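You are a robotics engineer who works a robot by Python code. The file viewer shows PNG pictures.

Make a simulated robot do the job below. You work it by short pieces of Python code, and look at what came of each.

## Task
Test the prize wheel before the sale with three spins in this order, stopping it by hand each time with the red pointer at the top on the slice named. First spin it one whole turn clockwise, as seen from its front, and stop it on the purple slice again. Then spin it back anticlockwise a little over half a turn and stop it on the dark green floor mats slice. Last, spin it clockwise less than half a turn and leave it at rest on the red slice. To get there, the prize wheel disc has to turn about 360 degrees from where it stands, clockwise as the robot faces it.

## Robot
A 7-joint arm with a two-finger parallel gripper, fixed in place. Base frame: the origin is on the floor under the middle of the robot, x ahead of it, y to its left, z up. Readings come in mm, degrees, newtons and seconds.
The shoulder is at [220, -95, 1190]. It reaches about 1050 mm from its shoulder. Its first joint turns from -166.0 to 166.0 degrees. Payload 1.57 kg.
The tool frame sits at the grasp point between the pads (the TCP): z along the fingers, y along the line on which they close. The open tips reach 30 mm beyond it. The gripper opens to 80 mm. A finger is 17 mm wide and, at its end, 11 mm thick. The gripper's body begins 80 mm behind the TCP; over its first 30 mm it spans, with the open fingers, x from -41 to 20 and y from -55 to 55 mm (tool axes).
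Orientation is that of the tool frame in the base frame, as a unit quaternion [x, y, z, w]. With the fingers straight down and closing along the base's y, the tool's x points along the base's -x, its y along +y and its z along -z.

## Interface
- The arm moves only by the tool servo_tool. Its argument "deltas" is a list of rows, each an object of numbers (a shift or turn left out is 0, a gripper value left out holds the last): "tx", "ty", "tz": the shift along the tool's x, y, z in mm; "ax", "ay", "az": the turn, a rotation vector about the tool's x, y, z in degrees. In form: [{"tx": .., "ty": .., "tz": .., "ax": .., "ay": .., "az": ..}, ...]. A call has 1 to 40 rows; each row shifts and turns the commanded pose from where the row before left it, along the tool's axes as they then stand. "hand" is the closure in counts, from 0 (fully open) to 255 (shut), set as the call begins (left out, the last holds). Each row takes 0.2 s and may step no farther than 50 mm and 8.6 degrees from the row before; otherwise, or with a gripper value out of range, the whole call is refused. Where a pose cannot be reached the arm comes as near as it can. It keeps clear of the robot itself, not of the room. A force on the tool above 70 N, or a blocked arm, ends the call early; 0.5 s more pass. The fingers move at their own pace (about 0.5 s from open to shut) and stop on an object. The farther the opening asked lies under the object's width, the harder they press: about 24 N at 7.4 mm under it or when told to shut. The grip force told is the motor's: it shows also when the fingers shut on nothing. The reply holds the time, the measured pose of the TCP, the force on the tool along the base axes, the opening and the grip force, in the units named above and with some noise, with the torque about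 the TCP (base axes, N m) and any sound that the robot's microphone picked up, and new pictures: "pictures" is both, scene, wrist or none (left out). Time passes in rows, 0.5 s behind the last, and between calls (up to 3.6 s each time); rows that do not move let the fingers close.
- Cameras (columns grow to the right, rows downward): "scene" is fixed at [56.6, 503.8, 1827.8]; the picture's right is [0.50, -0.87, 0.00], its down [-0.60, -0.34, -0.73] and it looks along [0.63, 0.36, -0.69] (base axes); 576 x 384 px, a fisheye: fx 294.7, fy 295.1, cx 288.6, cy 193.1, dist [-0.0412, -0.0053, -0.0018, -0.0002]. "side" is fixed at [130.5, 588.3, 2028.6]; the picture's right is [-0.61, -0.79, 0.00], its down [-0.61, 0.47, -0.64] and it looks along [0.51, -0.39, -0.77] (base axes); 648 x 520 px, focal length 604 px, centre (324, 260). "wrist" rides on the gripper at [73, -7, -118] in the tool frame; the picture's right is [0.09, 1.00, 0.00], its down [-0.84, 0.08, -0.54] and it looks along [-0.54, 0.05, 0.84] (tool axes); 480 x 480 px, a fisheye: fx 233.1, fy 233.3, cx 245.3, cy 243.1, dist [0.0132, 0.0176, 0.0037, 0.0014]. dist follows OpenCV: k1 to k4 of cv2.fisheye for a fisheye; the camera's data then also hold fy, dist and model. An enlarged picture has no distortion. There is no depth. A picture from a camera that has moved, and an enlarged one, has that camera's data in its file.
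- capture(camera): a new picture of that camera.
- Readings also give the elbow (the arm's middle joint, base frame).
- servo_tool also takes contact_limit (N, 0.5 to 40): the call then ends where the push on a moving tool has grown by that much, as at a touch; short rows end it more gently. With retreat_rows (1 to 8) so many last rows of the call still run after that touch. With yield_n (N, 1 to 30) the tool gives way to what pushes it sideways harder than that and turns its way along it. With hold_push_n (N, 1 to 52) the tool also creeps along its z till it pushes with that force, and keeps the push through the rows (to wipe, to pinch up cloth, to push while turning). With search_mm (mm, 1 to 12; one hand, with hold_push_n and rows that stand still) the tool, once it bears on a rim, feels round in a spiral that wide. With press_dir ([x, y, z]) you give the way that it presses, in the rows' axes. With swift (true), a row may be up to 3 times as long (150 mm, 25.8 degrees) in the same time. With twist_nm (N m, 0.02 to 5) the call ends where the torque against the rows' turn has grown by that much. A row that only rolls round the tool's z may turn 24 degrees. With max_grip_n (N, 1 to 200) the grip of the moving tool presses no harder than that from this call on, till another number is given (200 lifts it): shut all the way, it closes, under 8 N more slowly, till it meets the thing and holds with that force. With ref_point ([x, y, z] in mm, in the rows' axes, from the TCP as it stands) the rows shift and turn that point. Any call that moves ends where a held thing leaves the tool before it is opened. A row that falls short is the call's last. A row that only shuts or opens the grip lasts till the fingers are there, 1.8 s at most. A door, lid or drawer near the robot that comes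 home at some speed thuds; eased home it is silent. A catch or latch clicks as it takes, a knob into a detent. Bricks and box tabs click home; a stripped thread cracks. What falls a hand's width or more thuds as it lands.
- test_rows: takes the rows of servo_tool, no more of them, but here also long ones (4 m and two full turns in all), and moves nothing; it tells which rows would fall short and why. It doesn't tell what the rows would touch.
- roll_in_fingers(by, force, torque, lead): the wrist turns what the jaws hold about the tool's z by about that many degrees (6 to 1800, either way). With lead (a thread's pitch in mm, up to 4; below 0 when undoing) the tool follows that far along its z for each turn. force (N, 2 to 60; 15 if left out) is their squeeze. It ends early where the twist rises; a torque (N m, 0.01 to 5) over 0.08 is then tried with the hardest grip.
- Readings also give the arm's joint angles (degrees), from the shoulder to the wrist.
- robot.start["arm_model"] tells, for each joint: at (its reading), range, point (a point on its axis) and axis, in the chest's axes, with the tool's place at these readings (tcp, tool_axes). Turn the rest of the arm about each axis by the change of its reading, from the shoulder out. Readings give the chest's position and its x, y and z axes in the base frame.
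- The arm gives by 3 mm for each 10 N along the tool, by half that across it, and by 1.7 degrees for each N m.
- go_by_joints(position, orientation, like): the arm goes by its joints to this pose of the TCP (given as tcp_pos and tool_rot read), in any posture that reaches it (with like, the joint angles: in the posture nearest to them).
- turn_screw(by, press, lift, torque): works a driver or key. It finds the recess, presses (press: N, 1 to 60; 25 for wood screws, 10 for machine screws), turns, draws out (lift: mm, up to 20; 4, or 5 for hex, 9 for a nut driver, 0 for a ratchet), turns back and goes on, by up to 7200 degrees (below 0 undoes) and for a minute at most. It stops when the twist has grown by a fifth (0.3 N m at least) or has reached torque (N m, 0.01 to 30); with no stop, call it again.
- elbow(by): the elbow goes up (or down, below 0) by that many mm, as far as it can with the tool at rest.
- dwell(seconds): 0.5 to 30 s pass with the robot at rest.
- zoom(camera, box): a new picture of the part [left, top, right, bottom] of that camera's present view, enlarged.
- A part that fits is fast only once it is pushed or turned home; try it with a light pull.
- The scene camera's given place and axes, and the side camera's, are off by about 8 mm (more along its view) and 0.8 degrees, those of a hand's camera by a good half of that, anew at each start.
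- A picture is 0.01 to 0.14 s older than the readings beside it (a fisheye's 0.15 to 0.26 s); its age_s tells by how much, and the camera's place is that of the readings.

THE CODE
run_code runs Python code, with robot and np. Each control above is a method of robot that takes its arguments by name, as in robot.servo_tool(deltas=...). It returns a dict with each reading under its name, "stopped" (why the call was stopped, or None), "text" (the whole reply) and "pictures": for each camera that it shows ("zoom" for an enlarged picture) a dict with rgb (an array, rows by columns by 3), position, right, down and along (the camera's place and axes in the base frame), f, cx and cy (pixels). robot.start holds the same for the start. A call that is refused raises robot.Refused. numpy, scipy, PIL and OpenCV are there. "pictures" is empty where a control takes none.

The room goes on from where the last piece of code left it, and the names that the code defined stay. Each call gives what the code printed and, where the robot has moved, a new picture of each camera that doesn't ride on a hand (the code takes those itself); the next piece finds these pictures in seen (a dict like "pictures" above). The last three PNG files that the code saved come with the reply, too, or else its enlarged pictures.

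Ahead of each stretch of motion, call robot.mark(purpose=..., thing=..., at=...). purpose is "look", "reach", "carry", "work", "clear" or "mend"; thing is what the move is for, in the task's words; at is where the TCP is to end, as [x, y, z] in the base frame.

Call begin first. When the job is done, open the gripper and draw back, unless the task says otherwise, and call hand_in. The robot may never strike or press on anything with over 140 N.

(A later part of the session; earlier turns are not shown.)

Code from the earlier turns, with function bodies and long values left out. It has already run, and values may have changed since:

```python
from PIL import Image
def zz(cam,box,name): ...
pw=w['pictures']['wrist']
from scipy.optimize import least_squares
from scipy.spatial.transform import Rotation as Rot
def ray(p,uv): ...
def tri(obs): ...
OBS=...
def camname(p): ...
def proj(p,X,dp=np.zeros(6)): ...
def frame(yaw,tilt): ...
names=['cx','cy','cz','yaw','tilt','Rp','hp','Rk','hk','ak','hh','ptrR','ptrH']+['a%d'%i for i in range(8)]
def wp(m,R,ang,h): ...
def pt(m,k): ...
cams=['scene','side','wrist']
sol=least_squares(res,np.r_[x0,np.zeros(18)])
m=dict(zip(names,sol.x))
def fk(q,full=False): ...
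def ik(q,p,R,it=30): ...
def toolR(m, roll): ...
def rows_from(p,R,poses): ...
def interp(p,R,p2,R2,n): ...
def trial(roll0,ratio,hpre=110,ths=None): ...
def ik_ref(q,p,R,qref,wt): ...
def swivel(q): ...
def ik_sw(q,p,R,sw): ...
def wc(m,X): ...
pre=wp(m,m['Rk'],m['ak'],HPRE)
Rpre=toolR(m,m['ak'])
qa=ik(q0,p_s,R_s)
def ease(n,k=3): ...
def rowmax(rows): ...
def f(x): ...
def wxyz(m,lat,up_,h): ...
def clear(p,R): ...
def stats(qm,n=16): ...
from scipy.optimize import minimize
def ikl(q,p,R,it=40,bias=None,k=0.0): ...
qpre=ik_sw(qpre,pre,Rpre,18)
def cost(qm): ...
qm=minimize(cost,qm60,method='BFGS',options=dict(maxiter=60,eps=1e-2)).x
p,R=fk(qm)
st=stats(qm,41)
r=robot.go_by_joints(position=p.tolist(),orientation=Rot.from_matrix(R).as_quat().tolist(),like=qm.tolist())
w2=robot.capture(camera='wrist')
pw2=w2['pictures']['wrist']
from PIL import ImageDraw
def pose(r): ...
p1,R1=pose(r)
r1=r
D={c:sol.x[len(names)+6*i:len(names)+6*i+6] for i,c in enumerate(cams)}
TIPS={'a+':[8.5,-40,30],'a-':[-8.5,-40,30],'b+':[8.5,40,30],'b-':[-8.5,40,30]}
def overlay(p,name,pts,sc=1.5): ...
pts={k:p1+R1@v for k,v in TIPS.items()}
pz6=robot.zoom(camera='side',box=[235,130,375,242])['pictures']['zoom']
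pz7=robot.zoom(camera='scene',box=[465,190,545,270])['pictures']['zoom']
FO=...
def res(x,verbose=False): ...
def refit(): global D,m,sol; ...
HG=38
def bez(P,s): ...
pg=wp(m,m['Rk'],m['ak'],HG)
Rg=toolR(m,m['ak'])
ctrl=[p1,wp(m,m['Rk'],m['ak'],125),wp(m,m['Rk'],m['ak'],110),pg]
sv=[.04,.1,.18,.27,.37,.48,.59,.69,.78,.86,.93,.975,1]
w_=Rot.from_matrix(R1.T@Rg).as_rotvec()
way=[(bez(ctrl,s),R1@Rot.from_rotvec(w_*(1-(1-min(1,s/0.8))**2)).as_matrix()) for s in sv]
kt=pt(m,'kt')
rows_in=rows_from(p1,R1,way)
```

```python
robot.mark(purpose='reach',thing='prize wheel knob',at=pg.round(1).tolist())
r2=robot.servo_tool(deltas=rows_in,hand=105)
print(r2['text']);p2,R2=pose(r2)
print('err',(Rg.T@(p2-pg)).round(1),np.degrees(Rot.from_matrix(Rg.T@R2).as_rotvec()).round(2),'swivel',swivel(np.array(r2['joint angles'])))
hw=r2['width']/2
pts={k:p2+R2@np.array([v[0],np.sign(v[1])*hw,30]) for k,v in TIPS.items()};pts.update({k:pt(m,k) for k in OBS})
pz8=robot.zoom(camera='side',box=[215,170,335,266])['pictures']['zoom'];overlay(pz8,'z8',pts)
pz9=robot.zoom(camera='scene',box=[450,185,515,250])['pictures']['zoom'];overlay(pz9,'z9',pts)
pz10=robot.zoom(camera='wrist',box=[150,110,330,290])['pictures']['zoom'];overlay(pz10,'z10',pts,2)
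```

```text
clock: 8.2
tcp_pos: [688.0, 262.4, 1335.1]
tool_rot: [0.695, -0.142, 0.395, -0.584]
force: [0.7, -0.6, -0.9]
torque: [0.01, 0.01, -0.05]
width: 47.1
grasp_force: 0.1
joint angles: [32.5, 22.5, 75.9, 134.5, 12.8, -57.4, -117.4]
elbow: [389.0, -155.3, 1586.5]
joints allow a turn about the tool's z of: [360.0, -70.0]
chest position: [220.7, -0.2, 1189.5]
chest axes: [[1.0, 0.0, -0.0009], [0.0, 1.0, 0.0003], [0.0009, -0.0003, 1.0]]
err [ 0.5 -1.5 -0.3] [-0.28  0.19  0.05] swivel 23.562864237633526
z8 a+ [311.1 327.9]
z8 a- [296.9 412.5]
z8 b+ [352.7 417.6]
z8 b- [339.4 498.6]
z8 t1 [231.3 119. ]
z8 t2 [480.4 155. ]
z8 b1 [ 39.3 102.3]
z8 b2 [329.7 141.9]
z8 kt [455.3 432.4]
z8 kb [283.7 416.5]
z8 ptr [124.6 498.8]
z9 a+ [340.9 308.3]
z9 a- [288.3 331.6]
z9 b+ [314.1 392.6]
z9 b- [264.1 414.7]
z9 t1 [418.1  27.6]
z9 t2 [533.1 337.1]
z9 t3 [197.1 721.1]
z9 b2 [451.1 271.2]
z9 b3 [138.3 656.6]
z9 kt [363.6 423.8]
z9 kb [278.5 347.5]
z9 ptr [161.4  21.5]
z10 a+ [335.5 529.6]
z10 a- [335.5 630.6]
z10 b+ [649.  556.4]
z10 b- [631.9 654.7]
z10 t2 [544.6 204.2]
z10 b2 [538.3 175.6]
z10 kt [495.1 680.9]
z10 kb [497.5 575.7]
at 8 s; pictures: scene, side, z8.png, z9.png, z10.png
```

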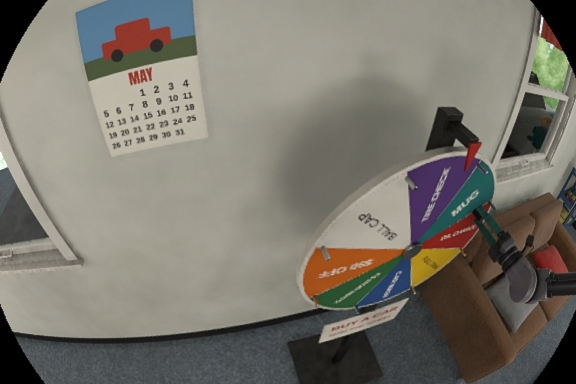

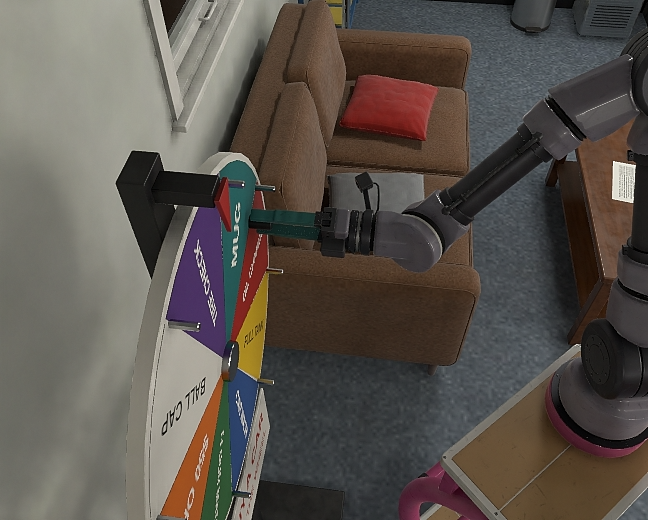

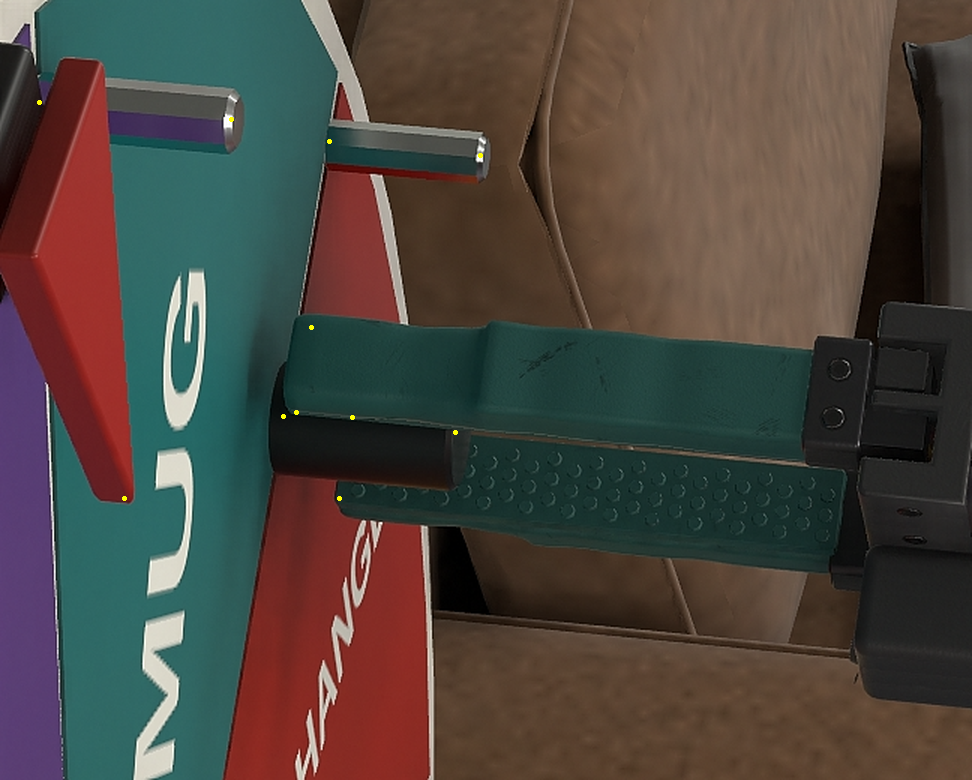

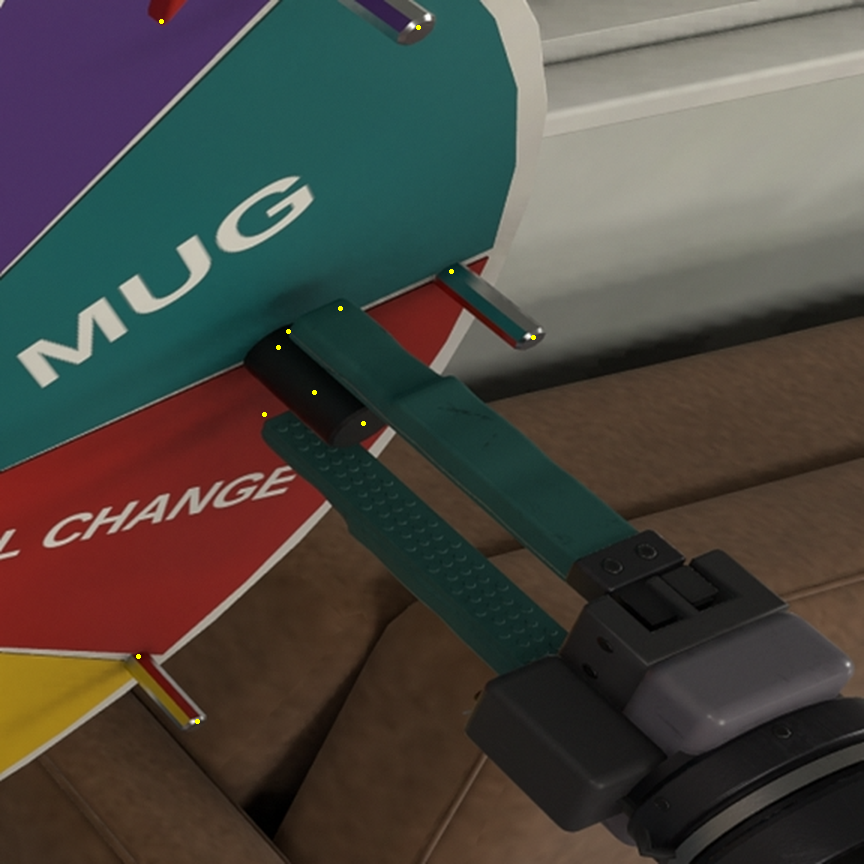

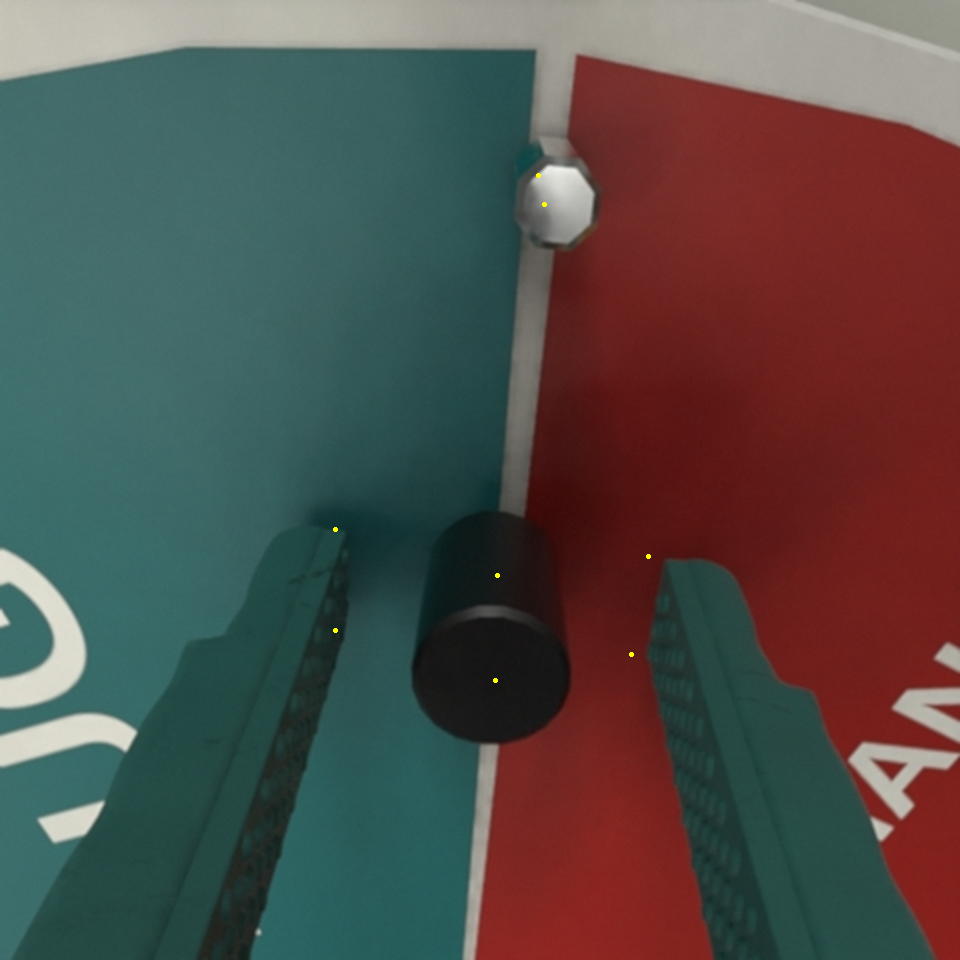

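```python
OBS['kt'].append((pz10,(492/2,677/2)));OBS['t2'].append((pz10,(560/2,203/2)));OBS['kb'].append((pz10,(493/2,572/2)))
FO+=[(pz8,(p2,R2),[-8,hw+2,30],(336/1.5,499/1.5),4),(pz8,(p2,R2),[-8,-hw+2,30],(294/1.5,415/1.5),4),(pz9,(p2,R2),[-8,hw+2,30],(267/1.5,420/1.5),3),
     (pz10,(p2,R2),[0,-hw+2,30],(348/2,578/2),3),(pz10,(p2,R2),[0,hw+2,30],(657/2,606/2),3)]
refit()
q=np.array(r1['joint angles'])
for pp,RR in way:q=ikl(q,pp,RR)
print('model',q.round(1),'real',r2['joint angles'])
sd=robot.start['pictures']['side']
def fray(p,uv):
    import cv2
    K=np.array([[p['f'],0,p['cx']],[0,p['fy'],p['cy']],[0,0,1]])
    x=cv2.fisheye.undistortPoints(np.array([[uv]],float),K,np.array(p['dist']))[0,0]
    return (dict(p,model=None),(p['cx']+p['f']*x[0],p['cy']+p['f']*x[1]))
print('cart corner',tri([(sd,(442,459)),fray(pw,(350,55))]),tri([(sd,(579,345)),fray(pw,(217,37))]))
print('handle',tri([(sd,(412,495)),fray(pw,(315,80))]))
q=np.array(r2['joint angles'])
for th in range(0,361,5):
    q=ikl(q,wp(m,m['Rk'],m['ak']+th,HG),toolR(m,m['ak']+th*0.89))
    if th%30==0:print(th,q.round(),round(swivel(q)),fk(q,True)[2][3].round())
```

```text
[('cx', 574.2, 0.8), ('cy', 431.2, 1.0), ('cz', 1250.6, 0.7), ('yaw', 44.7, 0.2), ('tilt', -0.2, 0.1), ('Rp', 274.4, 0.9), ('hp', 29.9, 0.5), ('Rk', 216.7, 0.8), ('hk', 33.4, 0.6), ('ak', 67.4, 0.1), ('hh', 10.5, 0.7), ('ptrR', 283.9, 1.2), ('ptrH', 41.9, 0.7)]
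[[ 2.64  3.85  8.76 -0.67 -0.57  0.43]
 [-3.67  4.67  9.75  0.19  0.08 -0.32]
 [ 2.28  2.23 -0.33 -0.16  0.23 -0.17]] 31.179456025459196
t1 wrist [-1.7  0.7]
t6 wrist [ 1.8 -0. ]
b0 scene [2.3 1.1]
b0 side [1.8 0.2]
b0 side [ 2.2 -0.5]
b3 scene [-0.1 -1.6]
kt side [-2.3 -0.2]
kb scene [-1.  -1.7]
kb wrist [-0.9  2. ]
kb wrist [2.  0.8]
finger wrist [ 1.7 -0. ]
finger wrist [ 0.2 -1.1]
finger side [-0.3 -1.8]
finger scene [-0.1  0.3]
finger scene [0.9 2. ]
finger side [ 2.8 -1.5]
finger side [2.9 0.7]
finger side [ 2.6 -0.6]
finger scene [-1.9 -1.8]
finger wrist [0.9 1.5]
finger wrist [-1.3  0.2]
knob tip [ 691.5  265.7 1333.9]
model [  32.2   23.3   75.6  134.5   12.6  -57.9 -117.8] real [32.5, 22.5, 75.9, 134.5, 12.8, -57.4, -117.4]
cart corner (array([ 322.86970174,  181.40457255, 1008.83824416]), [2.1, 2.1]) (array([ 326.97956722, -180.89582374, 1017.55216916]), [6.2, 6.2])
handle (array([366.32767   , 170.53547792, 707.38193712]), [1.9, 1.9])
0 [  32.   23.   76.  134.   12.  -58. -118.] 24 [ 393. -158. 1586.]
30 [  26.   48.   70.  138.   13.  -74. -107.] 45 [ 537. -207. 1469.]
60 [ 19.  74.  68. 139.  13. -89. -95.] 65 [ 630. -198. 1298.]
90 [  10.   97.   70.  136.   11. -100.  -83.] 86 [ 649. -135. 1123.]
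120 [  -3.  116.   79.  131.    8. -108.  -70.] 108 [605. -37. 993.]
150 [ -21.  118.   91.  125.   16. -119.  -45.] 114 [565.  78. 987.]
180 [ -36.  118.  108.  120.   21. -125.  -27.] 123 [513. 165. 997.]
210 [ -48.  116.  127.  117.   23. -127.  -15.] 133 [ 467.  223. 1022.]
240 [ -54.  112.  145.  116.   25. -129.   -3.] 145 [ 442.  256. 1057.]
270 [ -43.  103.  147.  119.   45. -136.   29.] 141 [ 519.  216. 1126.]
300 [ -25.  100.  147.  123.   60. -132.   59.] 138 [ 602.  111. 1152.]
330 [ -10.  106.  147.  129.   61. -119.   78.] 141 [ 637.    0. 1104.]
360 [   4.  118.  140.  134.   54. -102.   95.] 143 [ 620.  -96. 1016.]
at 8 s; pictures: none, as the robot has not moved
```

```python
pz11=zz('side',[380,300,648,520],'z11')
Image.fromarray(pw['rgb'][0:120,195:375]).resize((1080,720),Image.LANCZOS).save('wcart.png')
```

```text
z11 (520, 648, 3) {'position': array([ 130.5,  588.3, 2028.6]), 'right': array([-0.6098, -0.7926,  0.    ]), 'down': array([-0.6098,  0.4691, -0.6388]), 'along': array([ 0.5063, -0.3895, -0.7693]), 'f': 1428.6, 'cx': -117.8, 'cy': -94.5, 'age_s': 0.027}
at 8 s; pictures: z11.png, wcart.png
```

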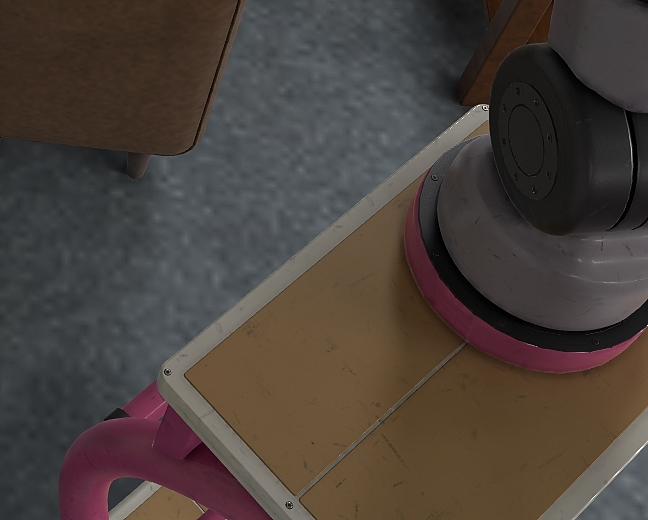

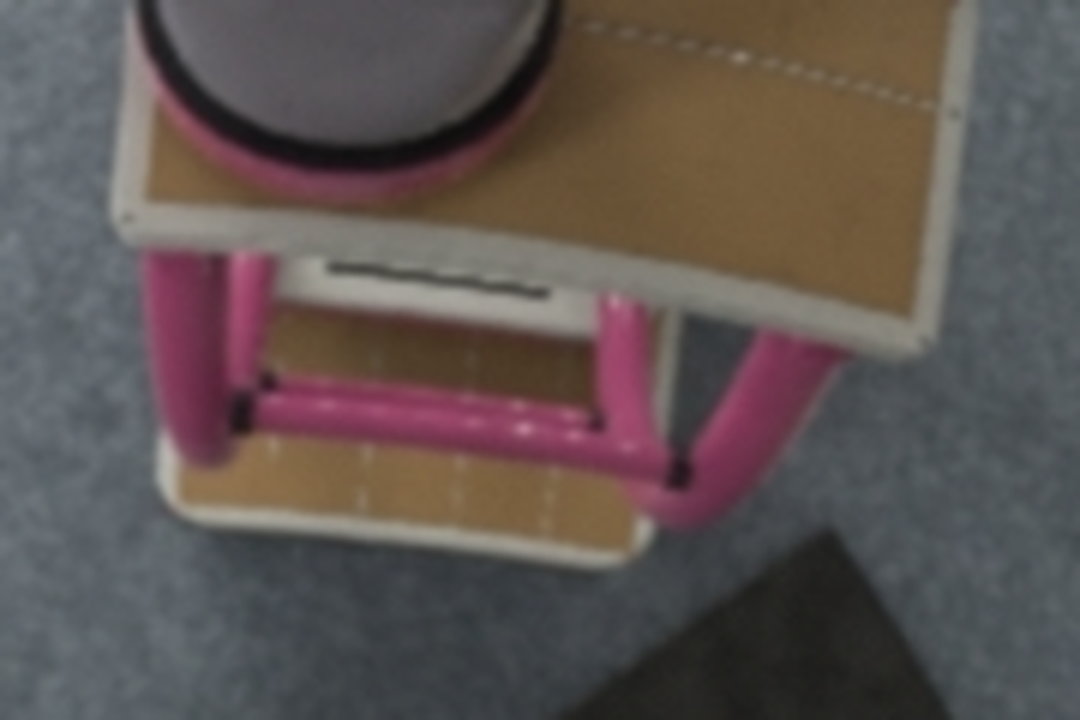

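```python
def cartd(q):
    p,R,pts,_=fk(q,True);best=1e9
    for a,b,t0 in((pts[1],pts[3],0.35),(pts[3],pts[4],0),(pts[4],pts[5],0),(pts[5],p,0)):
        for t in np.linspace(t0,1,12):
            X=a+(b-a)*t;best=min(best,np.linalg.norm(X-np.clip(X,[110,-185,0],[328,185,1020])))
    return best
def spin_path(th0,th1,ro0,ro1,n,k,comp=1.0):
    e=ease(n,k);th=th0+(th1-th0)*e;st=np.abs(np.diff(np.r_[th0,th]))
    # roll follows the wheel, capped per row so that it adds up to ro1-ro0
    lo,hi=0,30
    for _ in range(50):
        c=(lo+hi)/2
        if np.minimum(st,c).sum()<abs(ro1-ro0):lo=c
        else:hi=c
    rs=np.minimum(st,c);ro=ro0+(ro1-ro0)*np.cumsum(rs)/rs.sum()
    v=(st+np.r_[st[1:],0])/2
    return [(wp(m,m['Rk']+comp*(vv/10)**2,m['ak']+t,HG),toolR(m,m['ak']+r_)) for t,r_,vv in zip(th,ro,v)],th,ro
for roend in (360,320,310):
    S1,th1,ro1=spin_path(0,360,0,roend,40,3);S2,_,_=spin_path(360,135,roend,135,27,3);S3,_,_=spin_path(135,270,135,270,19,3)
    q=np.array(r2['joint angles']);QQ=[]
    for pp,RR in S1+S2+S3:q=ikl(q,pp,RR);QQ.append(q)
    cd=[cartd(q) for q in QQ]
    print(roend,rowmax(rows_from(p2,R2,S1)),'cart',round(min(cd)),np.argmin(cd),'maxstep',np.abs(np.diff(QQ,axis=0)).max(0).round(),'end',q.round(),round(swivel(q)))
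    print(robot.test_rows(deltas=rows_from(p2,R2,S1))['text'])
```

```text
360 (np.float64(36.919729690698695), np.float64(9.729729729729764)) cart 76 22 maxstep [ 6.  9.  7.  2.  7.  5. 13.] end [ -15.   71.  116.  119.   69. -120.   96.] 88
every row is in reach
320 (np.float64(36.919729690698695), np.float64(8.553259141494502)) cart 79 21 maxstep [ 6.  8.  6.  2.  7.  5. 11.] end [ -22.   82.  124.  119.   66. -129.   88.] 105
every row is in reach
310 (np.float64(36.919729690698695), np.float64(8.259141494435681)) cart 79 21 maxstep [ 6.  8.  6.  2.  7.  5. 11.] end [ -25.   85.  127.  119.   64. -131.   85.] 110
every row is in reach
at 8 s; pictures: scene, side
```

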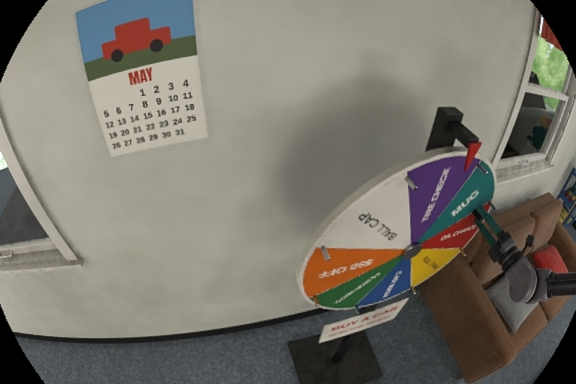

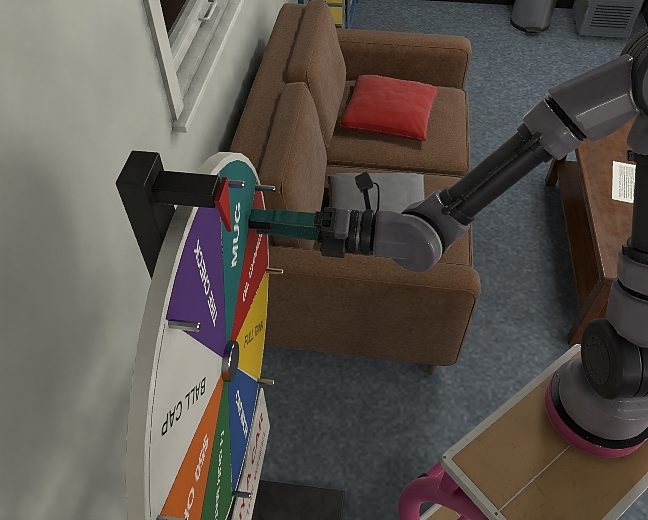

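```python
robot.mark(purpose='reach',thing='prize wheel knob',at=p2.round(1).tolist())
r3=robot.servo_tool(deltas=[{}],hand=194)
print(r3['text']);p3,R3=pose(r3)
pz12=zz('wrist',[150,110,330,290],'z12')
```

```text
clock: 9.2
tcp_pos: [687.7, 262.9, 1335.5]
tool_rot: [0.693, -0.14, 0.394, -0.587]
force: [-1.1, -1.3, 0.5]
mean force: [0.03, 0.02, 0.11]
torque: [-0.03, -0.01, 0.0]
width: 22.0
grasp_force: 9.6
joint angles: [32.3, 22.8, 75.8, 134.5, 12.7, -58.0, -117.3]
elbow: [389.6, -157.2, 1588.0]
joints allow a turn about the tool's z of: [360.0, -70.0]
chest position: [220.7, -0.3, 1189.5]
chest axes: [[1.0, 0.0, -0.0008], [0.0, 1.0, 0.0004], [0.0008, -0.0004, 1.0]]
z12 (480, 480, 3) {'position': array([ 650.8,  136.5, 1369.5]), 'right': array([ 0.3294, -0.3311, -0.8843]), 'down': array([-0.9079,  0.1462, -0.3929]), 'along': array([ 0.2593,  0.9322, -0.2524]), 'f': 527.6, 'cx': 255.5, 'cy': 361.4, 'age_s': 0.174}
at 9 s; pictures: scene, side, z12.png
```

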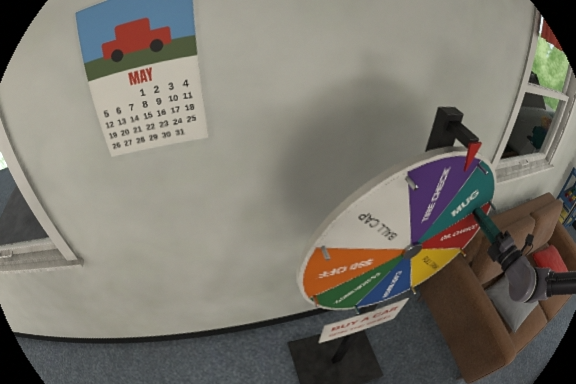

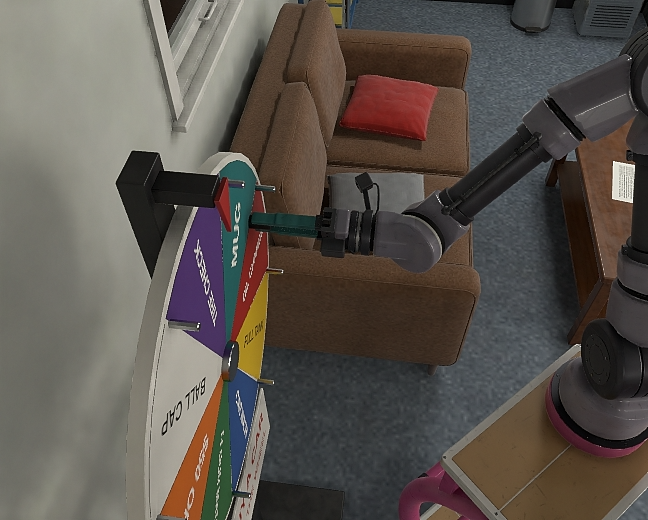

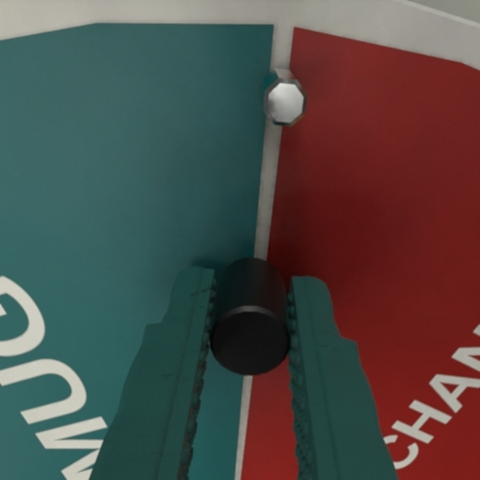

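```python
Rc=Rot.from_matrix([R2,R3,Rg]).mean().as_matrix();pc=(p2+p3+pg)/3
print([np.degrees(Rot.from_matrix(Rc.T@x).as_rotvec()).round(2) for x in(R2,R3,Rg)])
S1,th1,ro1=spin_path(0,360,0,320,40,3,comp=1.5)
rows1=rows_from(pc,Rc,S1);print(rowmax(rows1))
t=robot.test_rows(deltas=rows1);print(t['text']);assert 'every row' in t['text']
robot.mark(purpose='work',thing='prize wheel: one whole turn clockwise to the purple slice',at=S1[-1][0].round(1).tolist())
r4=robot.servo_tool(deltas=rows1)
print(r4['text'],r4['stopped'])
if not r4['stopped']:
    r4=robot.dwell(seconds=1.5);print(r4['text'])
p4,R4=pose(r4);print('err',(S1[-1][1].T@(p4-S1[-1][0])).round(1),np.degrees(Rot.from_matrix(S1[-1][1].T@R4).as_rotvec()).round(2))
pz13=zz('wrist',[130,110,370,350],'z13');pz14=zz('scene',[280,95,520,335],'z14')
```

```text
[array([-0.24,  0.12, -0.01]), array([ 0.21, -0.05,  0.07]), array([ 0.04, -0.07, -0.06])]
(np.float64(37.00001345850022), np.float64(8.553259141494502))
every row is in reach
clock: 17.7
tcp_pos: [689.8, 262.7, 1331.7]
tool_rot: [0.701, 0.107, 0.568, -0.418]
force: [0.9, 3.9, -1.3]
torque: [0.04, -0.04, 0.18]
width: 21.9
grasp_force: 7.4
joint angles: [20.5, 99.4, 121.1, 134.4, 51.0, -86.6, 112.7]
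elbow: [638.7, -214.3, 1137.2]
joints allow a turn about the tool's z of: [70.0, -360.0]
chest position: [221.1, 0.0, 1189.5]
chest axes: [[1.0, 0.0, -0.0011], [0.0, 1.0, 0.0002], [0.0011, -0.0002, 1.0]] None
clock: 19.2
tcp_pos: [689.7, 262.8, 1332.1]
tool_rot: [0.701, 0.108, 0.568, -0.418]
force: [2.1, 4.0, 0.2]
mean force: [1.59, 3.91, -1.17]
torque: [0.03, -0.06, 0.2]
width: 22.0
grasp_force: 6.6
joint angles: [20.5, 99.3, 121.1, 134.3, 51.2, -86.6, 112.7]
elbow: [637.9, -212.9, 1141.6]
chest position: [221.0, 0.0, 1189.5]
chest axes: [[1.0, 0.0, -0.0011], [0.0, 1.0, 0.0002], [0.0011, -0.0002, 1.0]]
err [-1.3  1.5  1.3] [ 0.28 -0.31  0.15]
z13 (480, 480, 3) {'position': array([ 627.7,  161.1, 1399.8]), 'right': array([ 0.6546, -0.6543, -0.3789]), 'down': array([-0.611 , -0.1626, -0.7748]), 'along': array([ 0.4453,  0.7386, -0.5061]), 'f': 378.5, 'cx': 228.5, 'cy': 270.9, 'age_s': 0.167}
z14 (576, 576, 3) {'position': array([  56.6,  503.8, 1827.8]), 'right': array([ 0.5006, -0.8656,  0.    ]), 'down': array([-0.5957, -0.3446, -0.7255]), 'along': array([ 0.628 ,  0.3632, -0.6882]), 'f': 457.3, 'cx': 14.5, 'cy': 225.0, 'age_s': 0.211}
at 19 s; pictures: scene, side, z13.png, z14.png
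```

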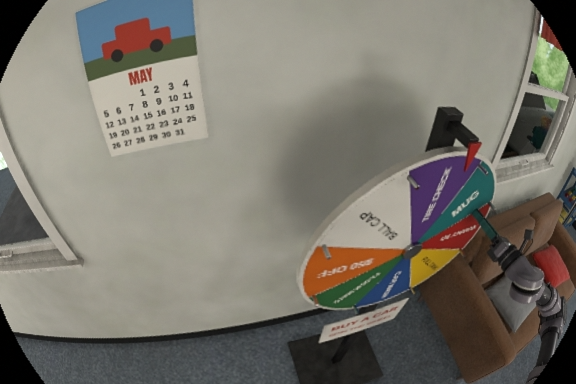

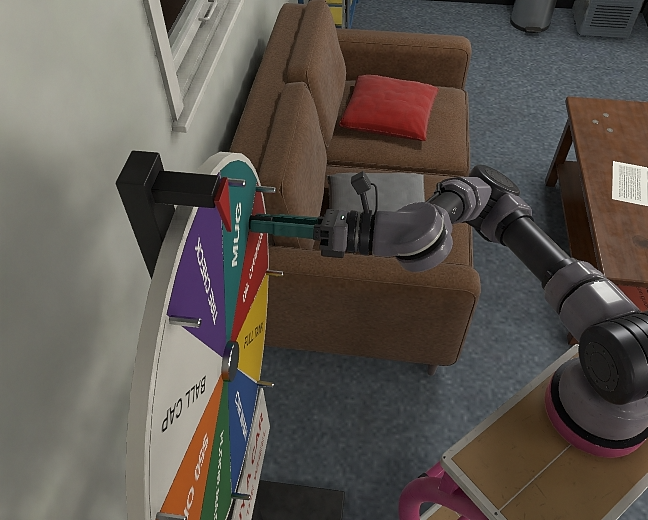

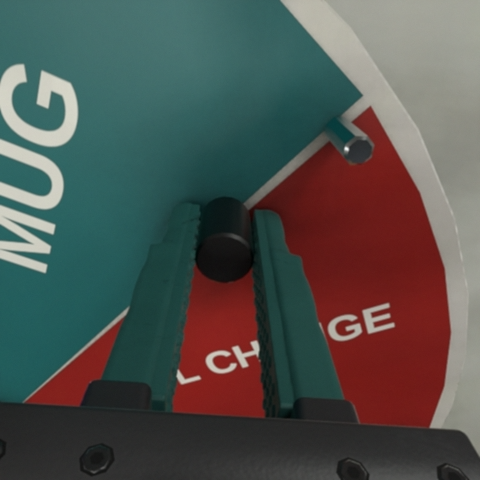

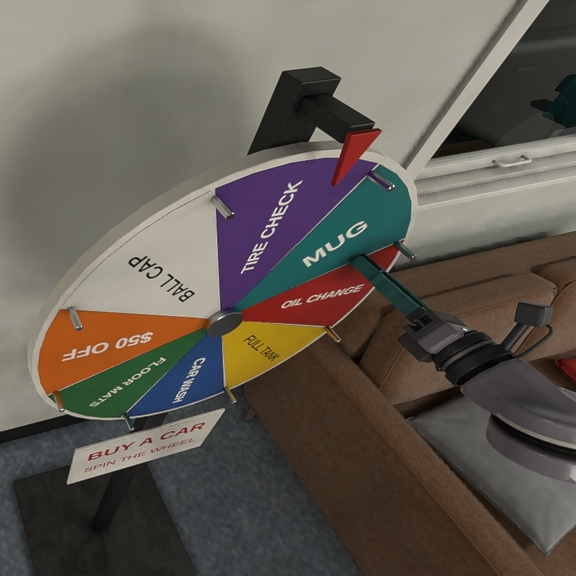

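```python
Rc=Rot.from_matrix([R4,S1[-1][1]]).mean().as_matrix();pc=(p4+S1[-1][0])/2
S2,_,_=spin_path(360,135,320,135,29,3,comp=1.5)
rows2=rows_from(pc,Rc,S2);print(rowmax(rows2))
q=np.array(r4['joint angles']);QQ=[]
for pp,RR in S2:q=ikl(q,pp,RR);QQ.append(q)
print('cart',min(cartd(q) for q in QQ))
t=robot.test_rows(deltas=rows2);print(t['text']);assert 'every row' in t['text']
robot.mark(purpose='work',thing='prize wheel: back anticlockwise to the dark green floor mats slice',at=S2[-1][0].round(1).tolist())
r5=robot.servo_tool(deltas=rows2)
print(r5['text'],r5['stopped'])
if not r5['stopped']:
    r5=robot.dwell(seconds=1.5);print(r5['text'])
p5,R5=pose(r5);print('err',(S2[-1][1].T@(p5-S2[-1][0])).round(1),np.degrees(Rot.from_matrix(S2[-1][1].T@R5).as_rotvec()).round(2))
pz15=zz('wrist',[130,110,370,350],'z15');pz16=zz('scene',[280,95,520,335],'z16')
```

```text
(np.float64(32.87216449888382), np.float64(6.914715719063591))
cart 123.45556785617742
every row is in reach
clock: 25.4
tcp_pos: [489.4, 463.1, 1049.1]
tool_rot: [-0.139, 0.696, 0.39, 0.587]
force: [0.5, 2.8, -3.7]
torque: [0.0, -0.05, 0.27]
width: 21.8
grasp_force: 7.7
joint angles: [-40.4, 60.8, 38.9, 127.8, 59.0, -125.9, 35.1]
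elbow: [505.6, 180.0, 1376.8]
joints allow a turn about the tool's z of: [210.0, -270.0]
chest position: [220.7, 2.4, 1189.4]
chest axes: [[1.0, 0.0, -0.0009], [0.0, 1.0, -0.0007], [0.0009, 0.0007, 1.0]] None
clock: 26.9
tcp_pos: [489.1, 463.4, 1049.3]
tool_rot: [-0.14, 0.695, 0.391, 0.588]
force: [2.0, 2.1, -3.4]
mean force: [1.69, 2.47, -2.46]
torque: [0.02, -0.03, 0.24]
width: 21.8
grasp_force: 7.5
joint angles: [-40.4, 60.8, 39.0, 127.7, 59.2, -126.2, 35.2]
elbow: [501.5, 181.4, 1371.5]
chest position: [220.7, 2.3, 1189.4]
chest axes: [[1.0, 0.0, -0.001], [0.0, 1.0, -0.0007], [0.001, 0.0007, 1.0]]
err [ 1.  -0.4  0.8] [-0.26  0.15 -0.21]
z15 (480, 480, 3) {'position': array([392.8, 397.3, 978.6]), 'right': array([-0.6734,  0.6784,  0.2937]), 'down': array([-0.2086, -0.5555,  0.8049]), 'along': array([0.7093, 0.4808, 0.5156]), 'f': 378.5, 'cx': 228.5, 'cy': 270.9, 'age_s': 0.166}
z16 (576, 576, 3) {'position': array([  56.6,  503.8, 1827.8]), 'right': array([ 0.5006, -0.8656,  0.    ]), 'down': array([-0.5957, -0.3446, -0.7255]), 'along': array([ 0.628 ,  0.3632, -0.6882]), 'f': 457.3, 'cx': 14.5, 'cy': 225.0, 'age_s': 0.211}
at 27 s; pictures: scene, side, z15.png, z16.png
```

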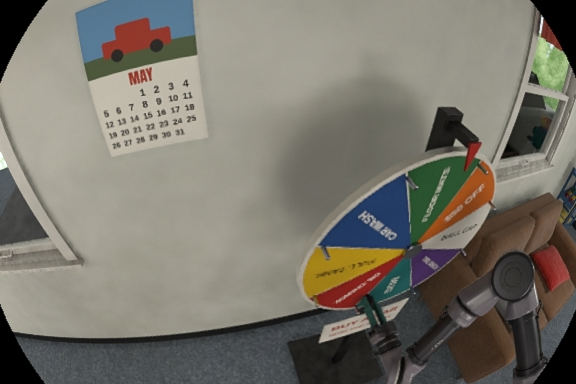

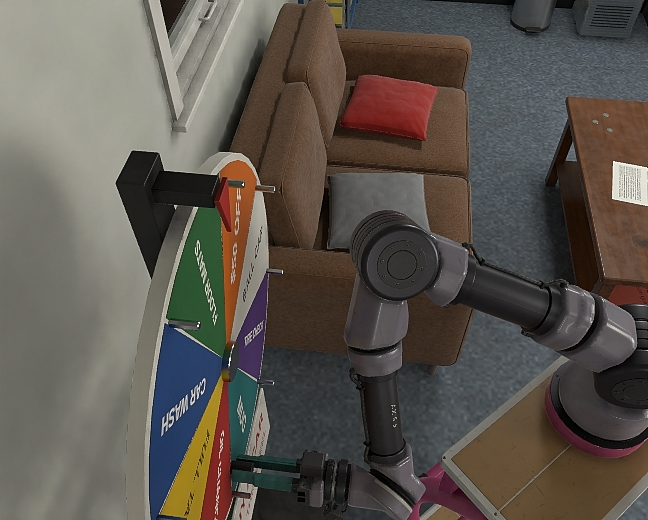

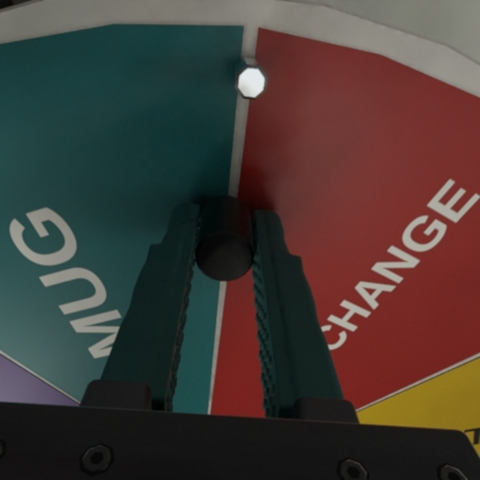

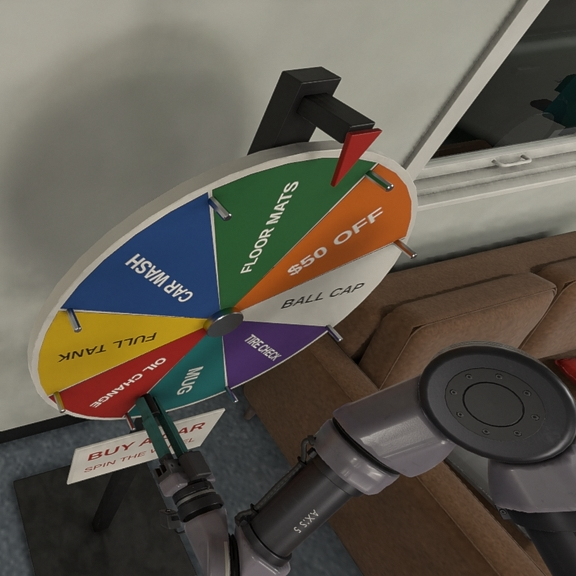

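```python
Rc=Rot.from_matrix([R5,S2[-1][1]]).mean().as_matrix();pc=(p5+S2[-1][0])/2
S3,_,_=spin_path(135,270,135,270,19,3,comp=1.5)
rows3=rows_from(pc,Rc,S3);print(rowmax(rows3))
back=[(wp(m,m['Rk'],m['ak']+270,h),S3[-1][1]) for h in (80,120,150)]
t=robot.test_rows(deltas=rows_from(pc,Rc,S3+back));print(t['text']);assert 'every row' in t['text']
robot.mark(purpose='work',thing='prize wheel: clockwise to the red slice',at=S3[-1][0].round(1).tolist())
r6=robot.servo_tool(deltas=rows3+[{}]*4)
print(r6['text'],r6['stopped'])
p6,R6=pose(r6);print('err',(S3[-1][1].T@(p6-S3[-1][0])).round(1))
pz17=zz('wrist',[130,110,370,350],'z17');pz18=zz('scene',[280,95,520,335],'z18')
```

```text
(np.float64(32.04370469326983), np.float64(8.43750000000003))
every row is in reach
clock: 31.5
tcp_pos: [489.0, 465.5, 1451.1]
tool_rot: [0.591, 0.394, 0.691, -0.135]
force: [0.5, 0.0, -1.7]
mean force: [0.55, 0.1, -1.74]
torque: [-0.04, 0.07, 0.27]
width: 22.0
grasp_force: 8.8
joint angles: [-9.4, 57.0, 108.7, 118.3, 71.8, -106.9, 102.5]
elbow: [567.0, -1.7, 1440.7]
joints allow a turn about the tool's z of: [110.0, -300.0]
chest position: [220.7, -0.5, 1189.4]
chest axes: [[1.0, -0.0001, -0.001], [0.0001, 1.0, -0.0002], [0.001, 0.0002, 1.0]] None
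err [ 0.6 -1.   0.9]
z17 (480, 480, 3) {'position': array([ 381. ,  408. , 1516.1]), 'right': array([ 0.624 , -0.6261,  0.4676]), 'down': array([-0.1129, -0.6644, -0.7388]), 'along': array([ 0.7733,  0.4083, -0.4852]), 'f': 378.5, 'cx': 228.5, 'cy': 270.9, 'age_s': 0.169}
z18 (576, 576, 3) {'position': array([  56.6,  503.8, 1827.8]), 'right': array([ 0.5006, -0.8656,  0.    ]), 'down': array([-0.5957, -0.3446, -0.7255]), 'along': array([ 0.628 ,  0.3632, -0.6882]), 'f': 457.3, 'cx': 14.5, 'cy': 225.0, 'age_s': 0.214}
at 32 s; pictures: scene, side, z17.png, z18.png
```

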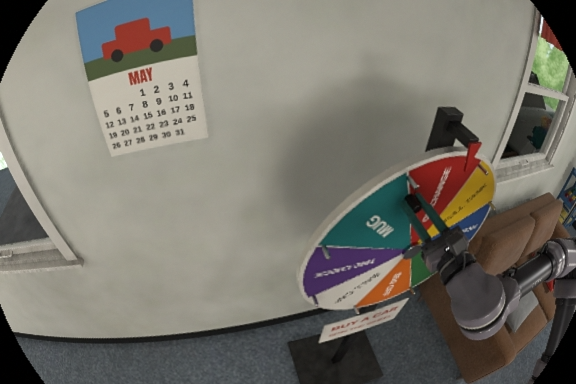

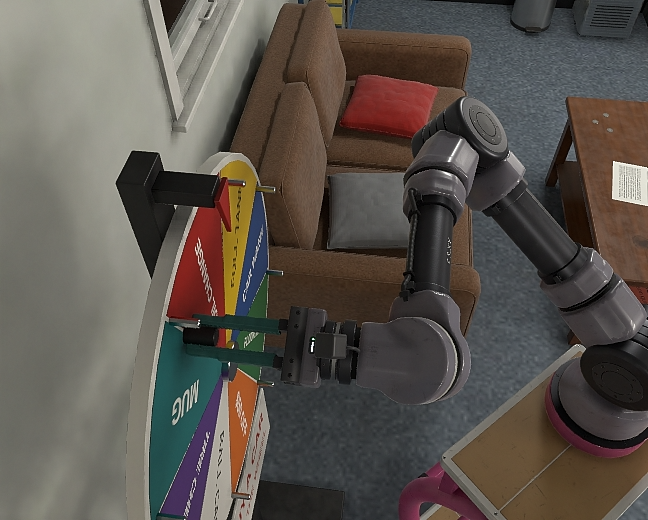

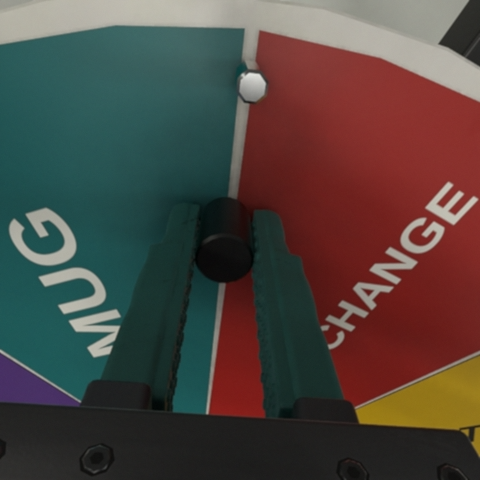

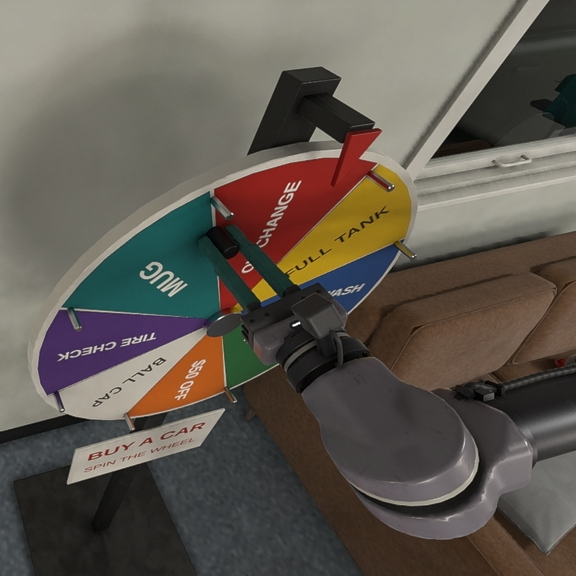

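```python
rows4=[{}]*4+[{'tz':-d} for d in (8,18,28,30,26,14,6)]
t=robot.test_rows(deltas=rows4);print(t['text']);assert 'every row' in t['text']
robot.mark(purpose='clear',thing='prize wheel knob',at=(p6-130*R6[:,2]).round(1).tolist())
r7=robot.servo_tool(deltas=rows4,hand=0);print(r7['text'])
pts={'t%d'%i:wp(m,m['Rp'],22.5+45*i,m['hp']) for i in range(8)};pts['kt']=wp(m,m['Rk'],337.5,m['hk']);pts['hub']=pt(m,'hub');pts['ptr']=pt(m,'ptr')
pz19=robot.zoom(camera='scene',box=[280,95,520,335])['pictures']['zoom'];overlay(pz19,'z19',pts)
Image.fromarray(robot.capture(camera='wrist')['pictures']['wrist']['rgb']).resize((800,800),Image.LANCZOS).save('w3.png')
```

```text
every row is in reach
clock: 34.8
tcp_pos: [394.6, 371.0, 1451.0]
tool_rot: [0.59, 0.393, 0.692, -0.136]
force: [0.1, 0.0, -0.2]
torque: [-0.02, 0.02, 0.02]
width: 79.9
grasp_force: 0.2
joint angles: [-2.4, 46.0, 118.9, 132.8, 91.7, -118.8, 120.2]
elbow: [514.8, -45.9, 1505.5]
joints allow a turn about the tool's z of: [50.0, -290.0]
chest position: [220.6, -0.8, 1189.4]
chest axes: [[1.0, 0.0, -0.0008], [0.0, 1.0, 0.0001], [0.0008, -0.0001, 1.0]]
z19 t0 [584.4 281.5]
z19 t1 [622.2 382.7]
z19 t2 [511.7 509. ]
z19 t3 [355.1 601.4]
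z19 t4 [201.7 643.6]
z19 t5 [ 94.3 616.8]
z19 t6 [116.2 495.7]
z19 t7 [340.  326.6]
z19 kt [345.4 378. ]
z19 hub [338.1 487.3]
z19 ptr [500.1 279.6]
at 35 s; pictures: scene, side, z19.png, w3.png
```

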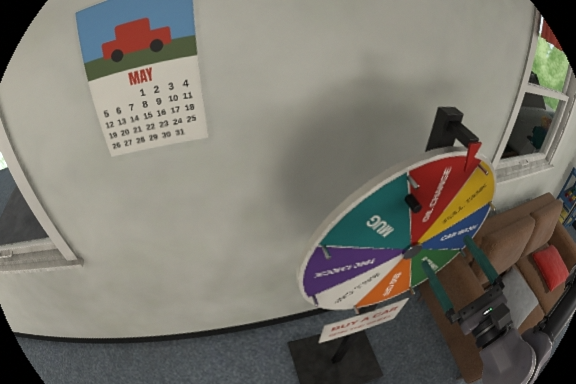

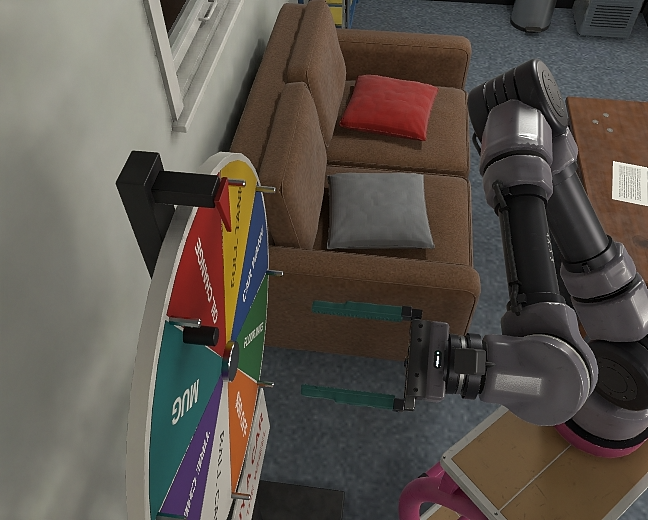

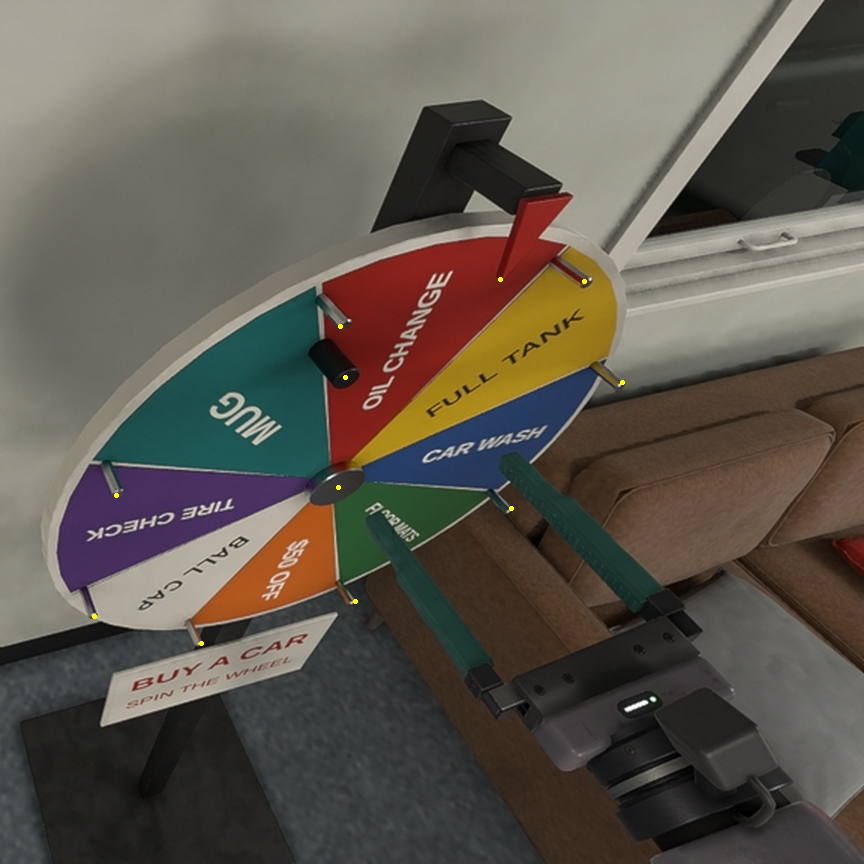

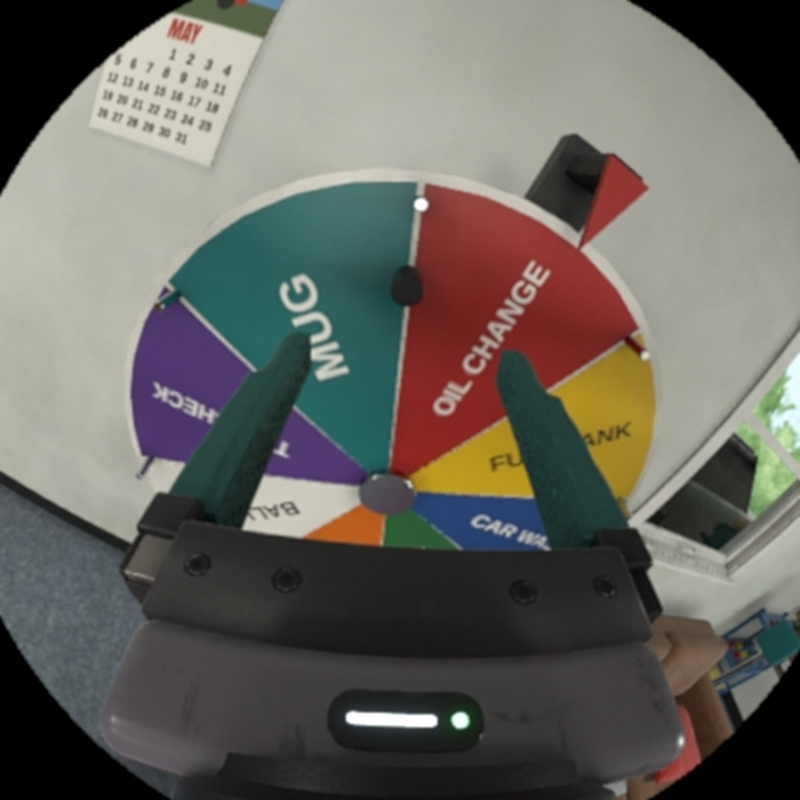

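Request:
hand_in()

```text
Handed in.
```

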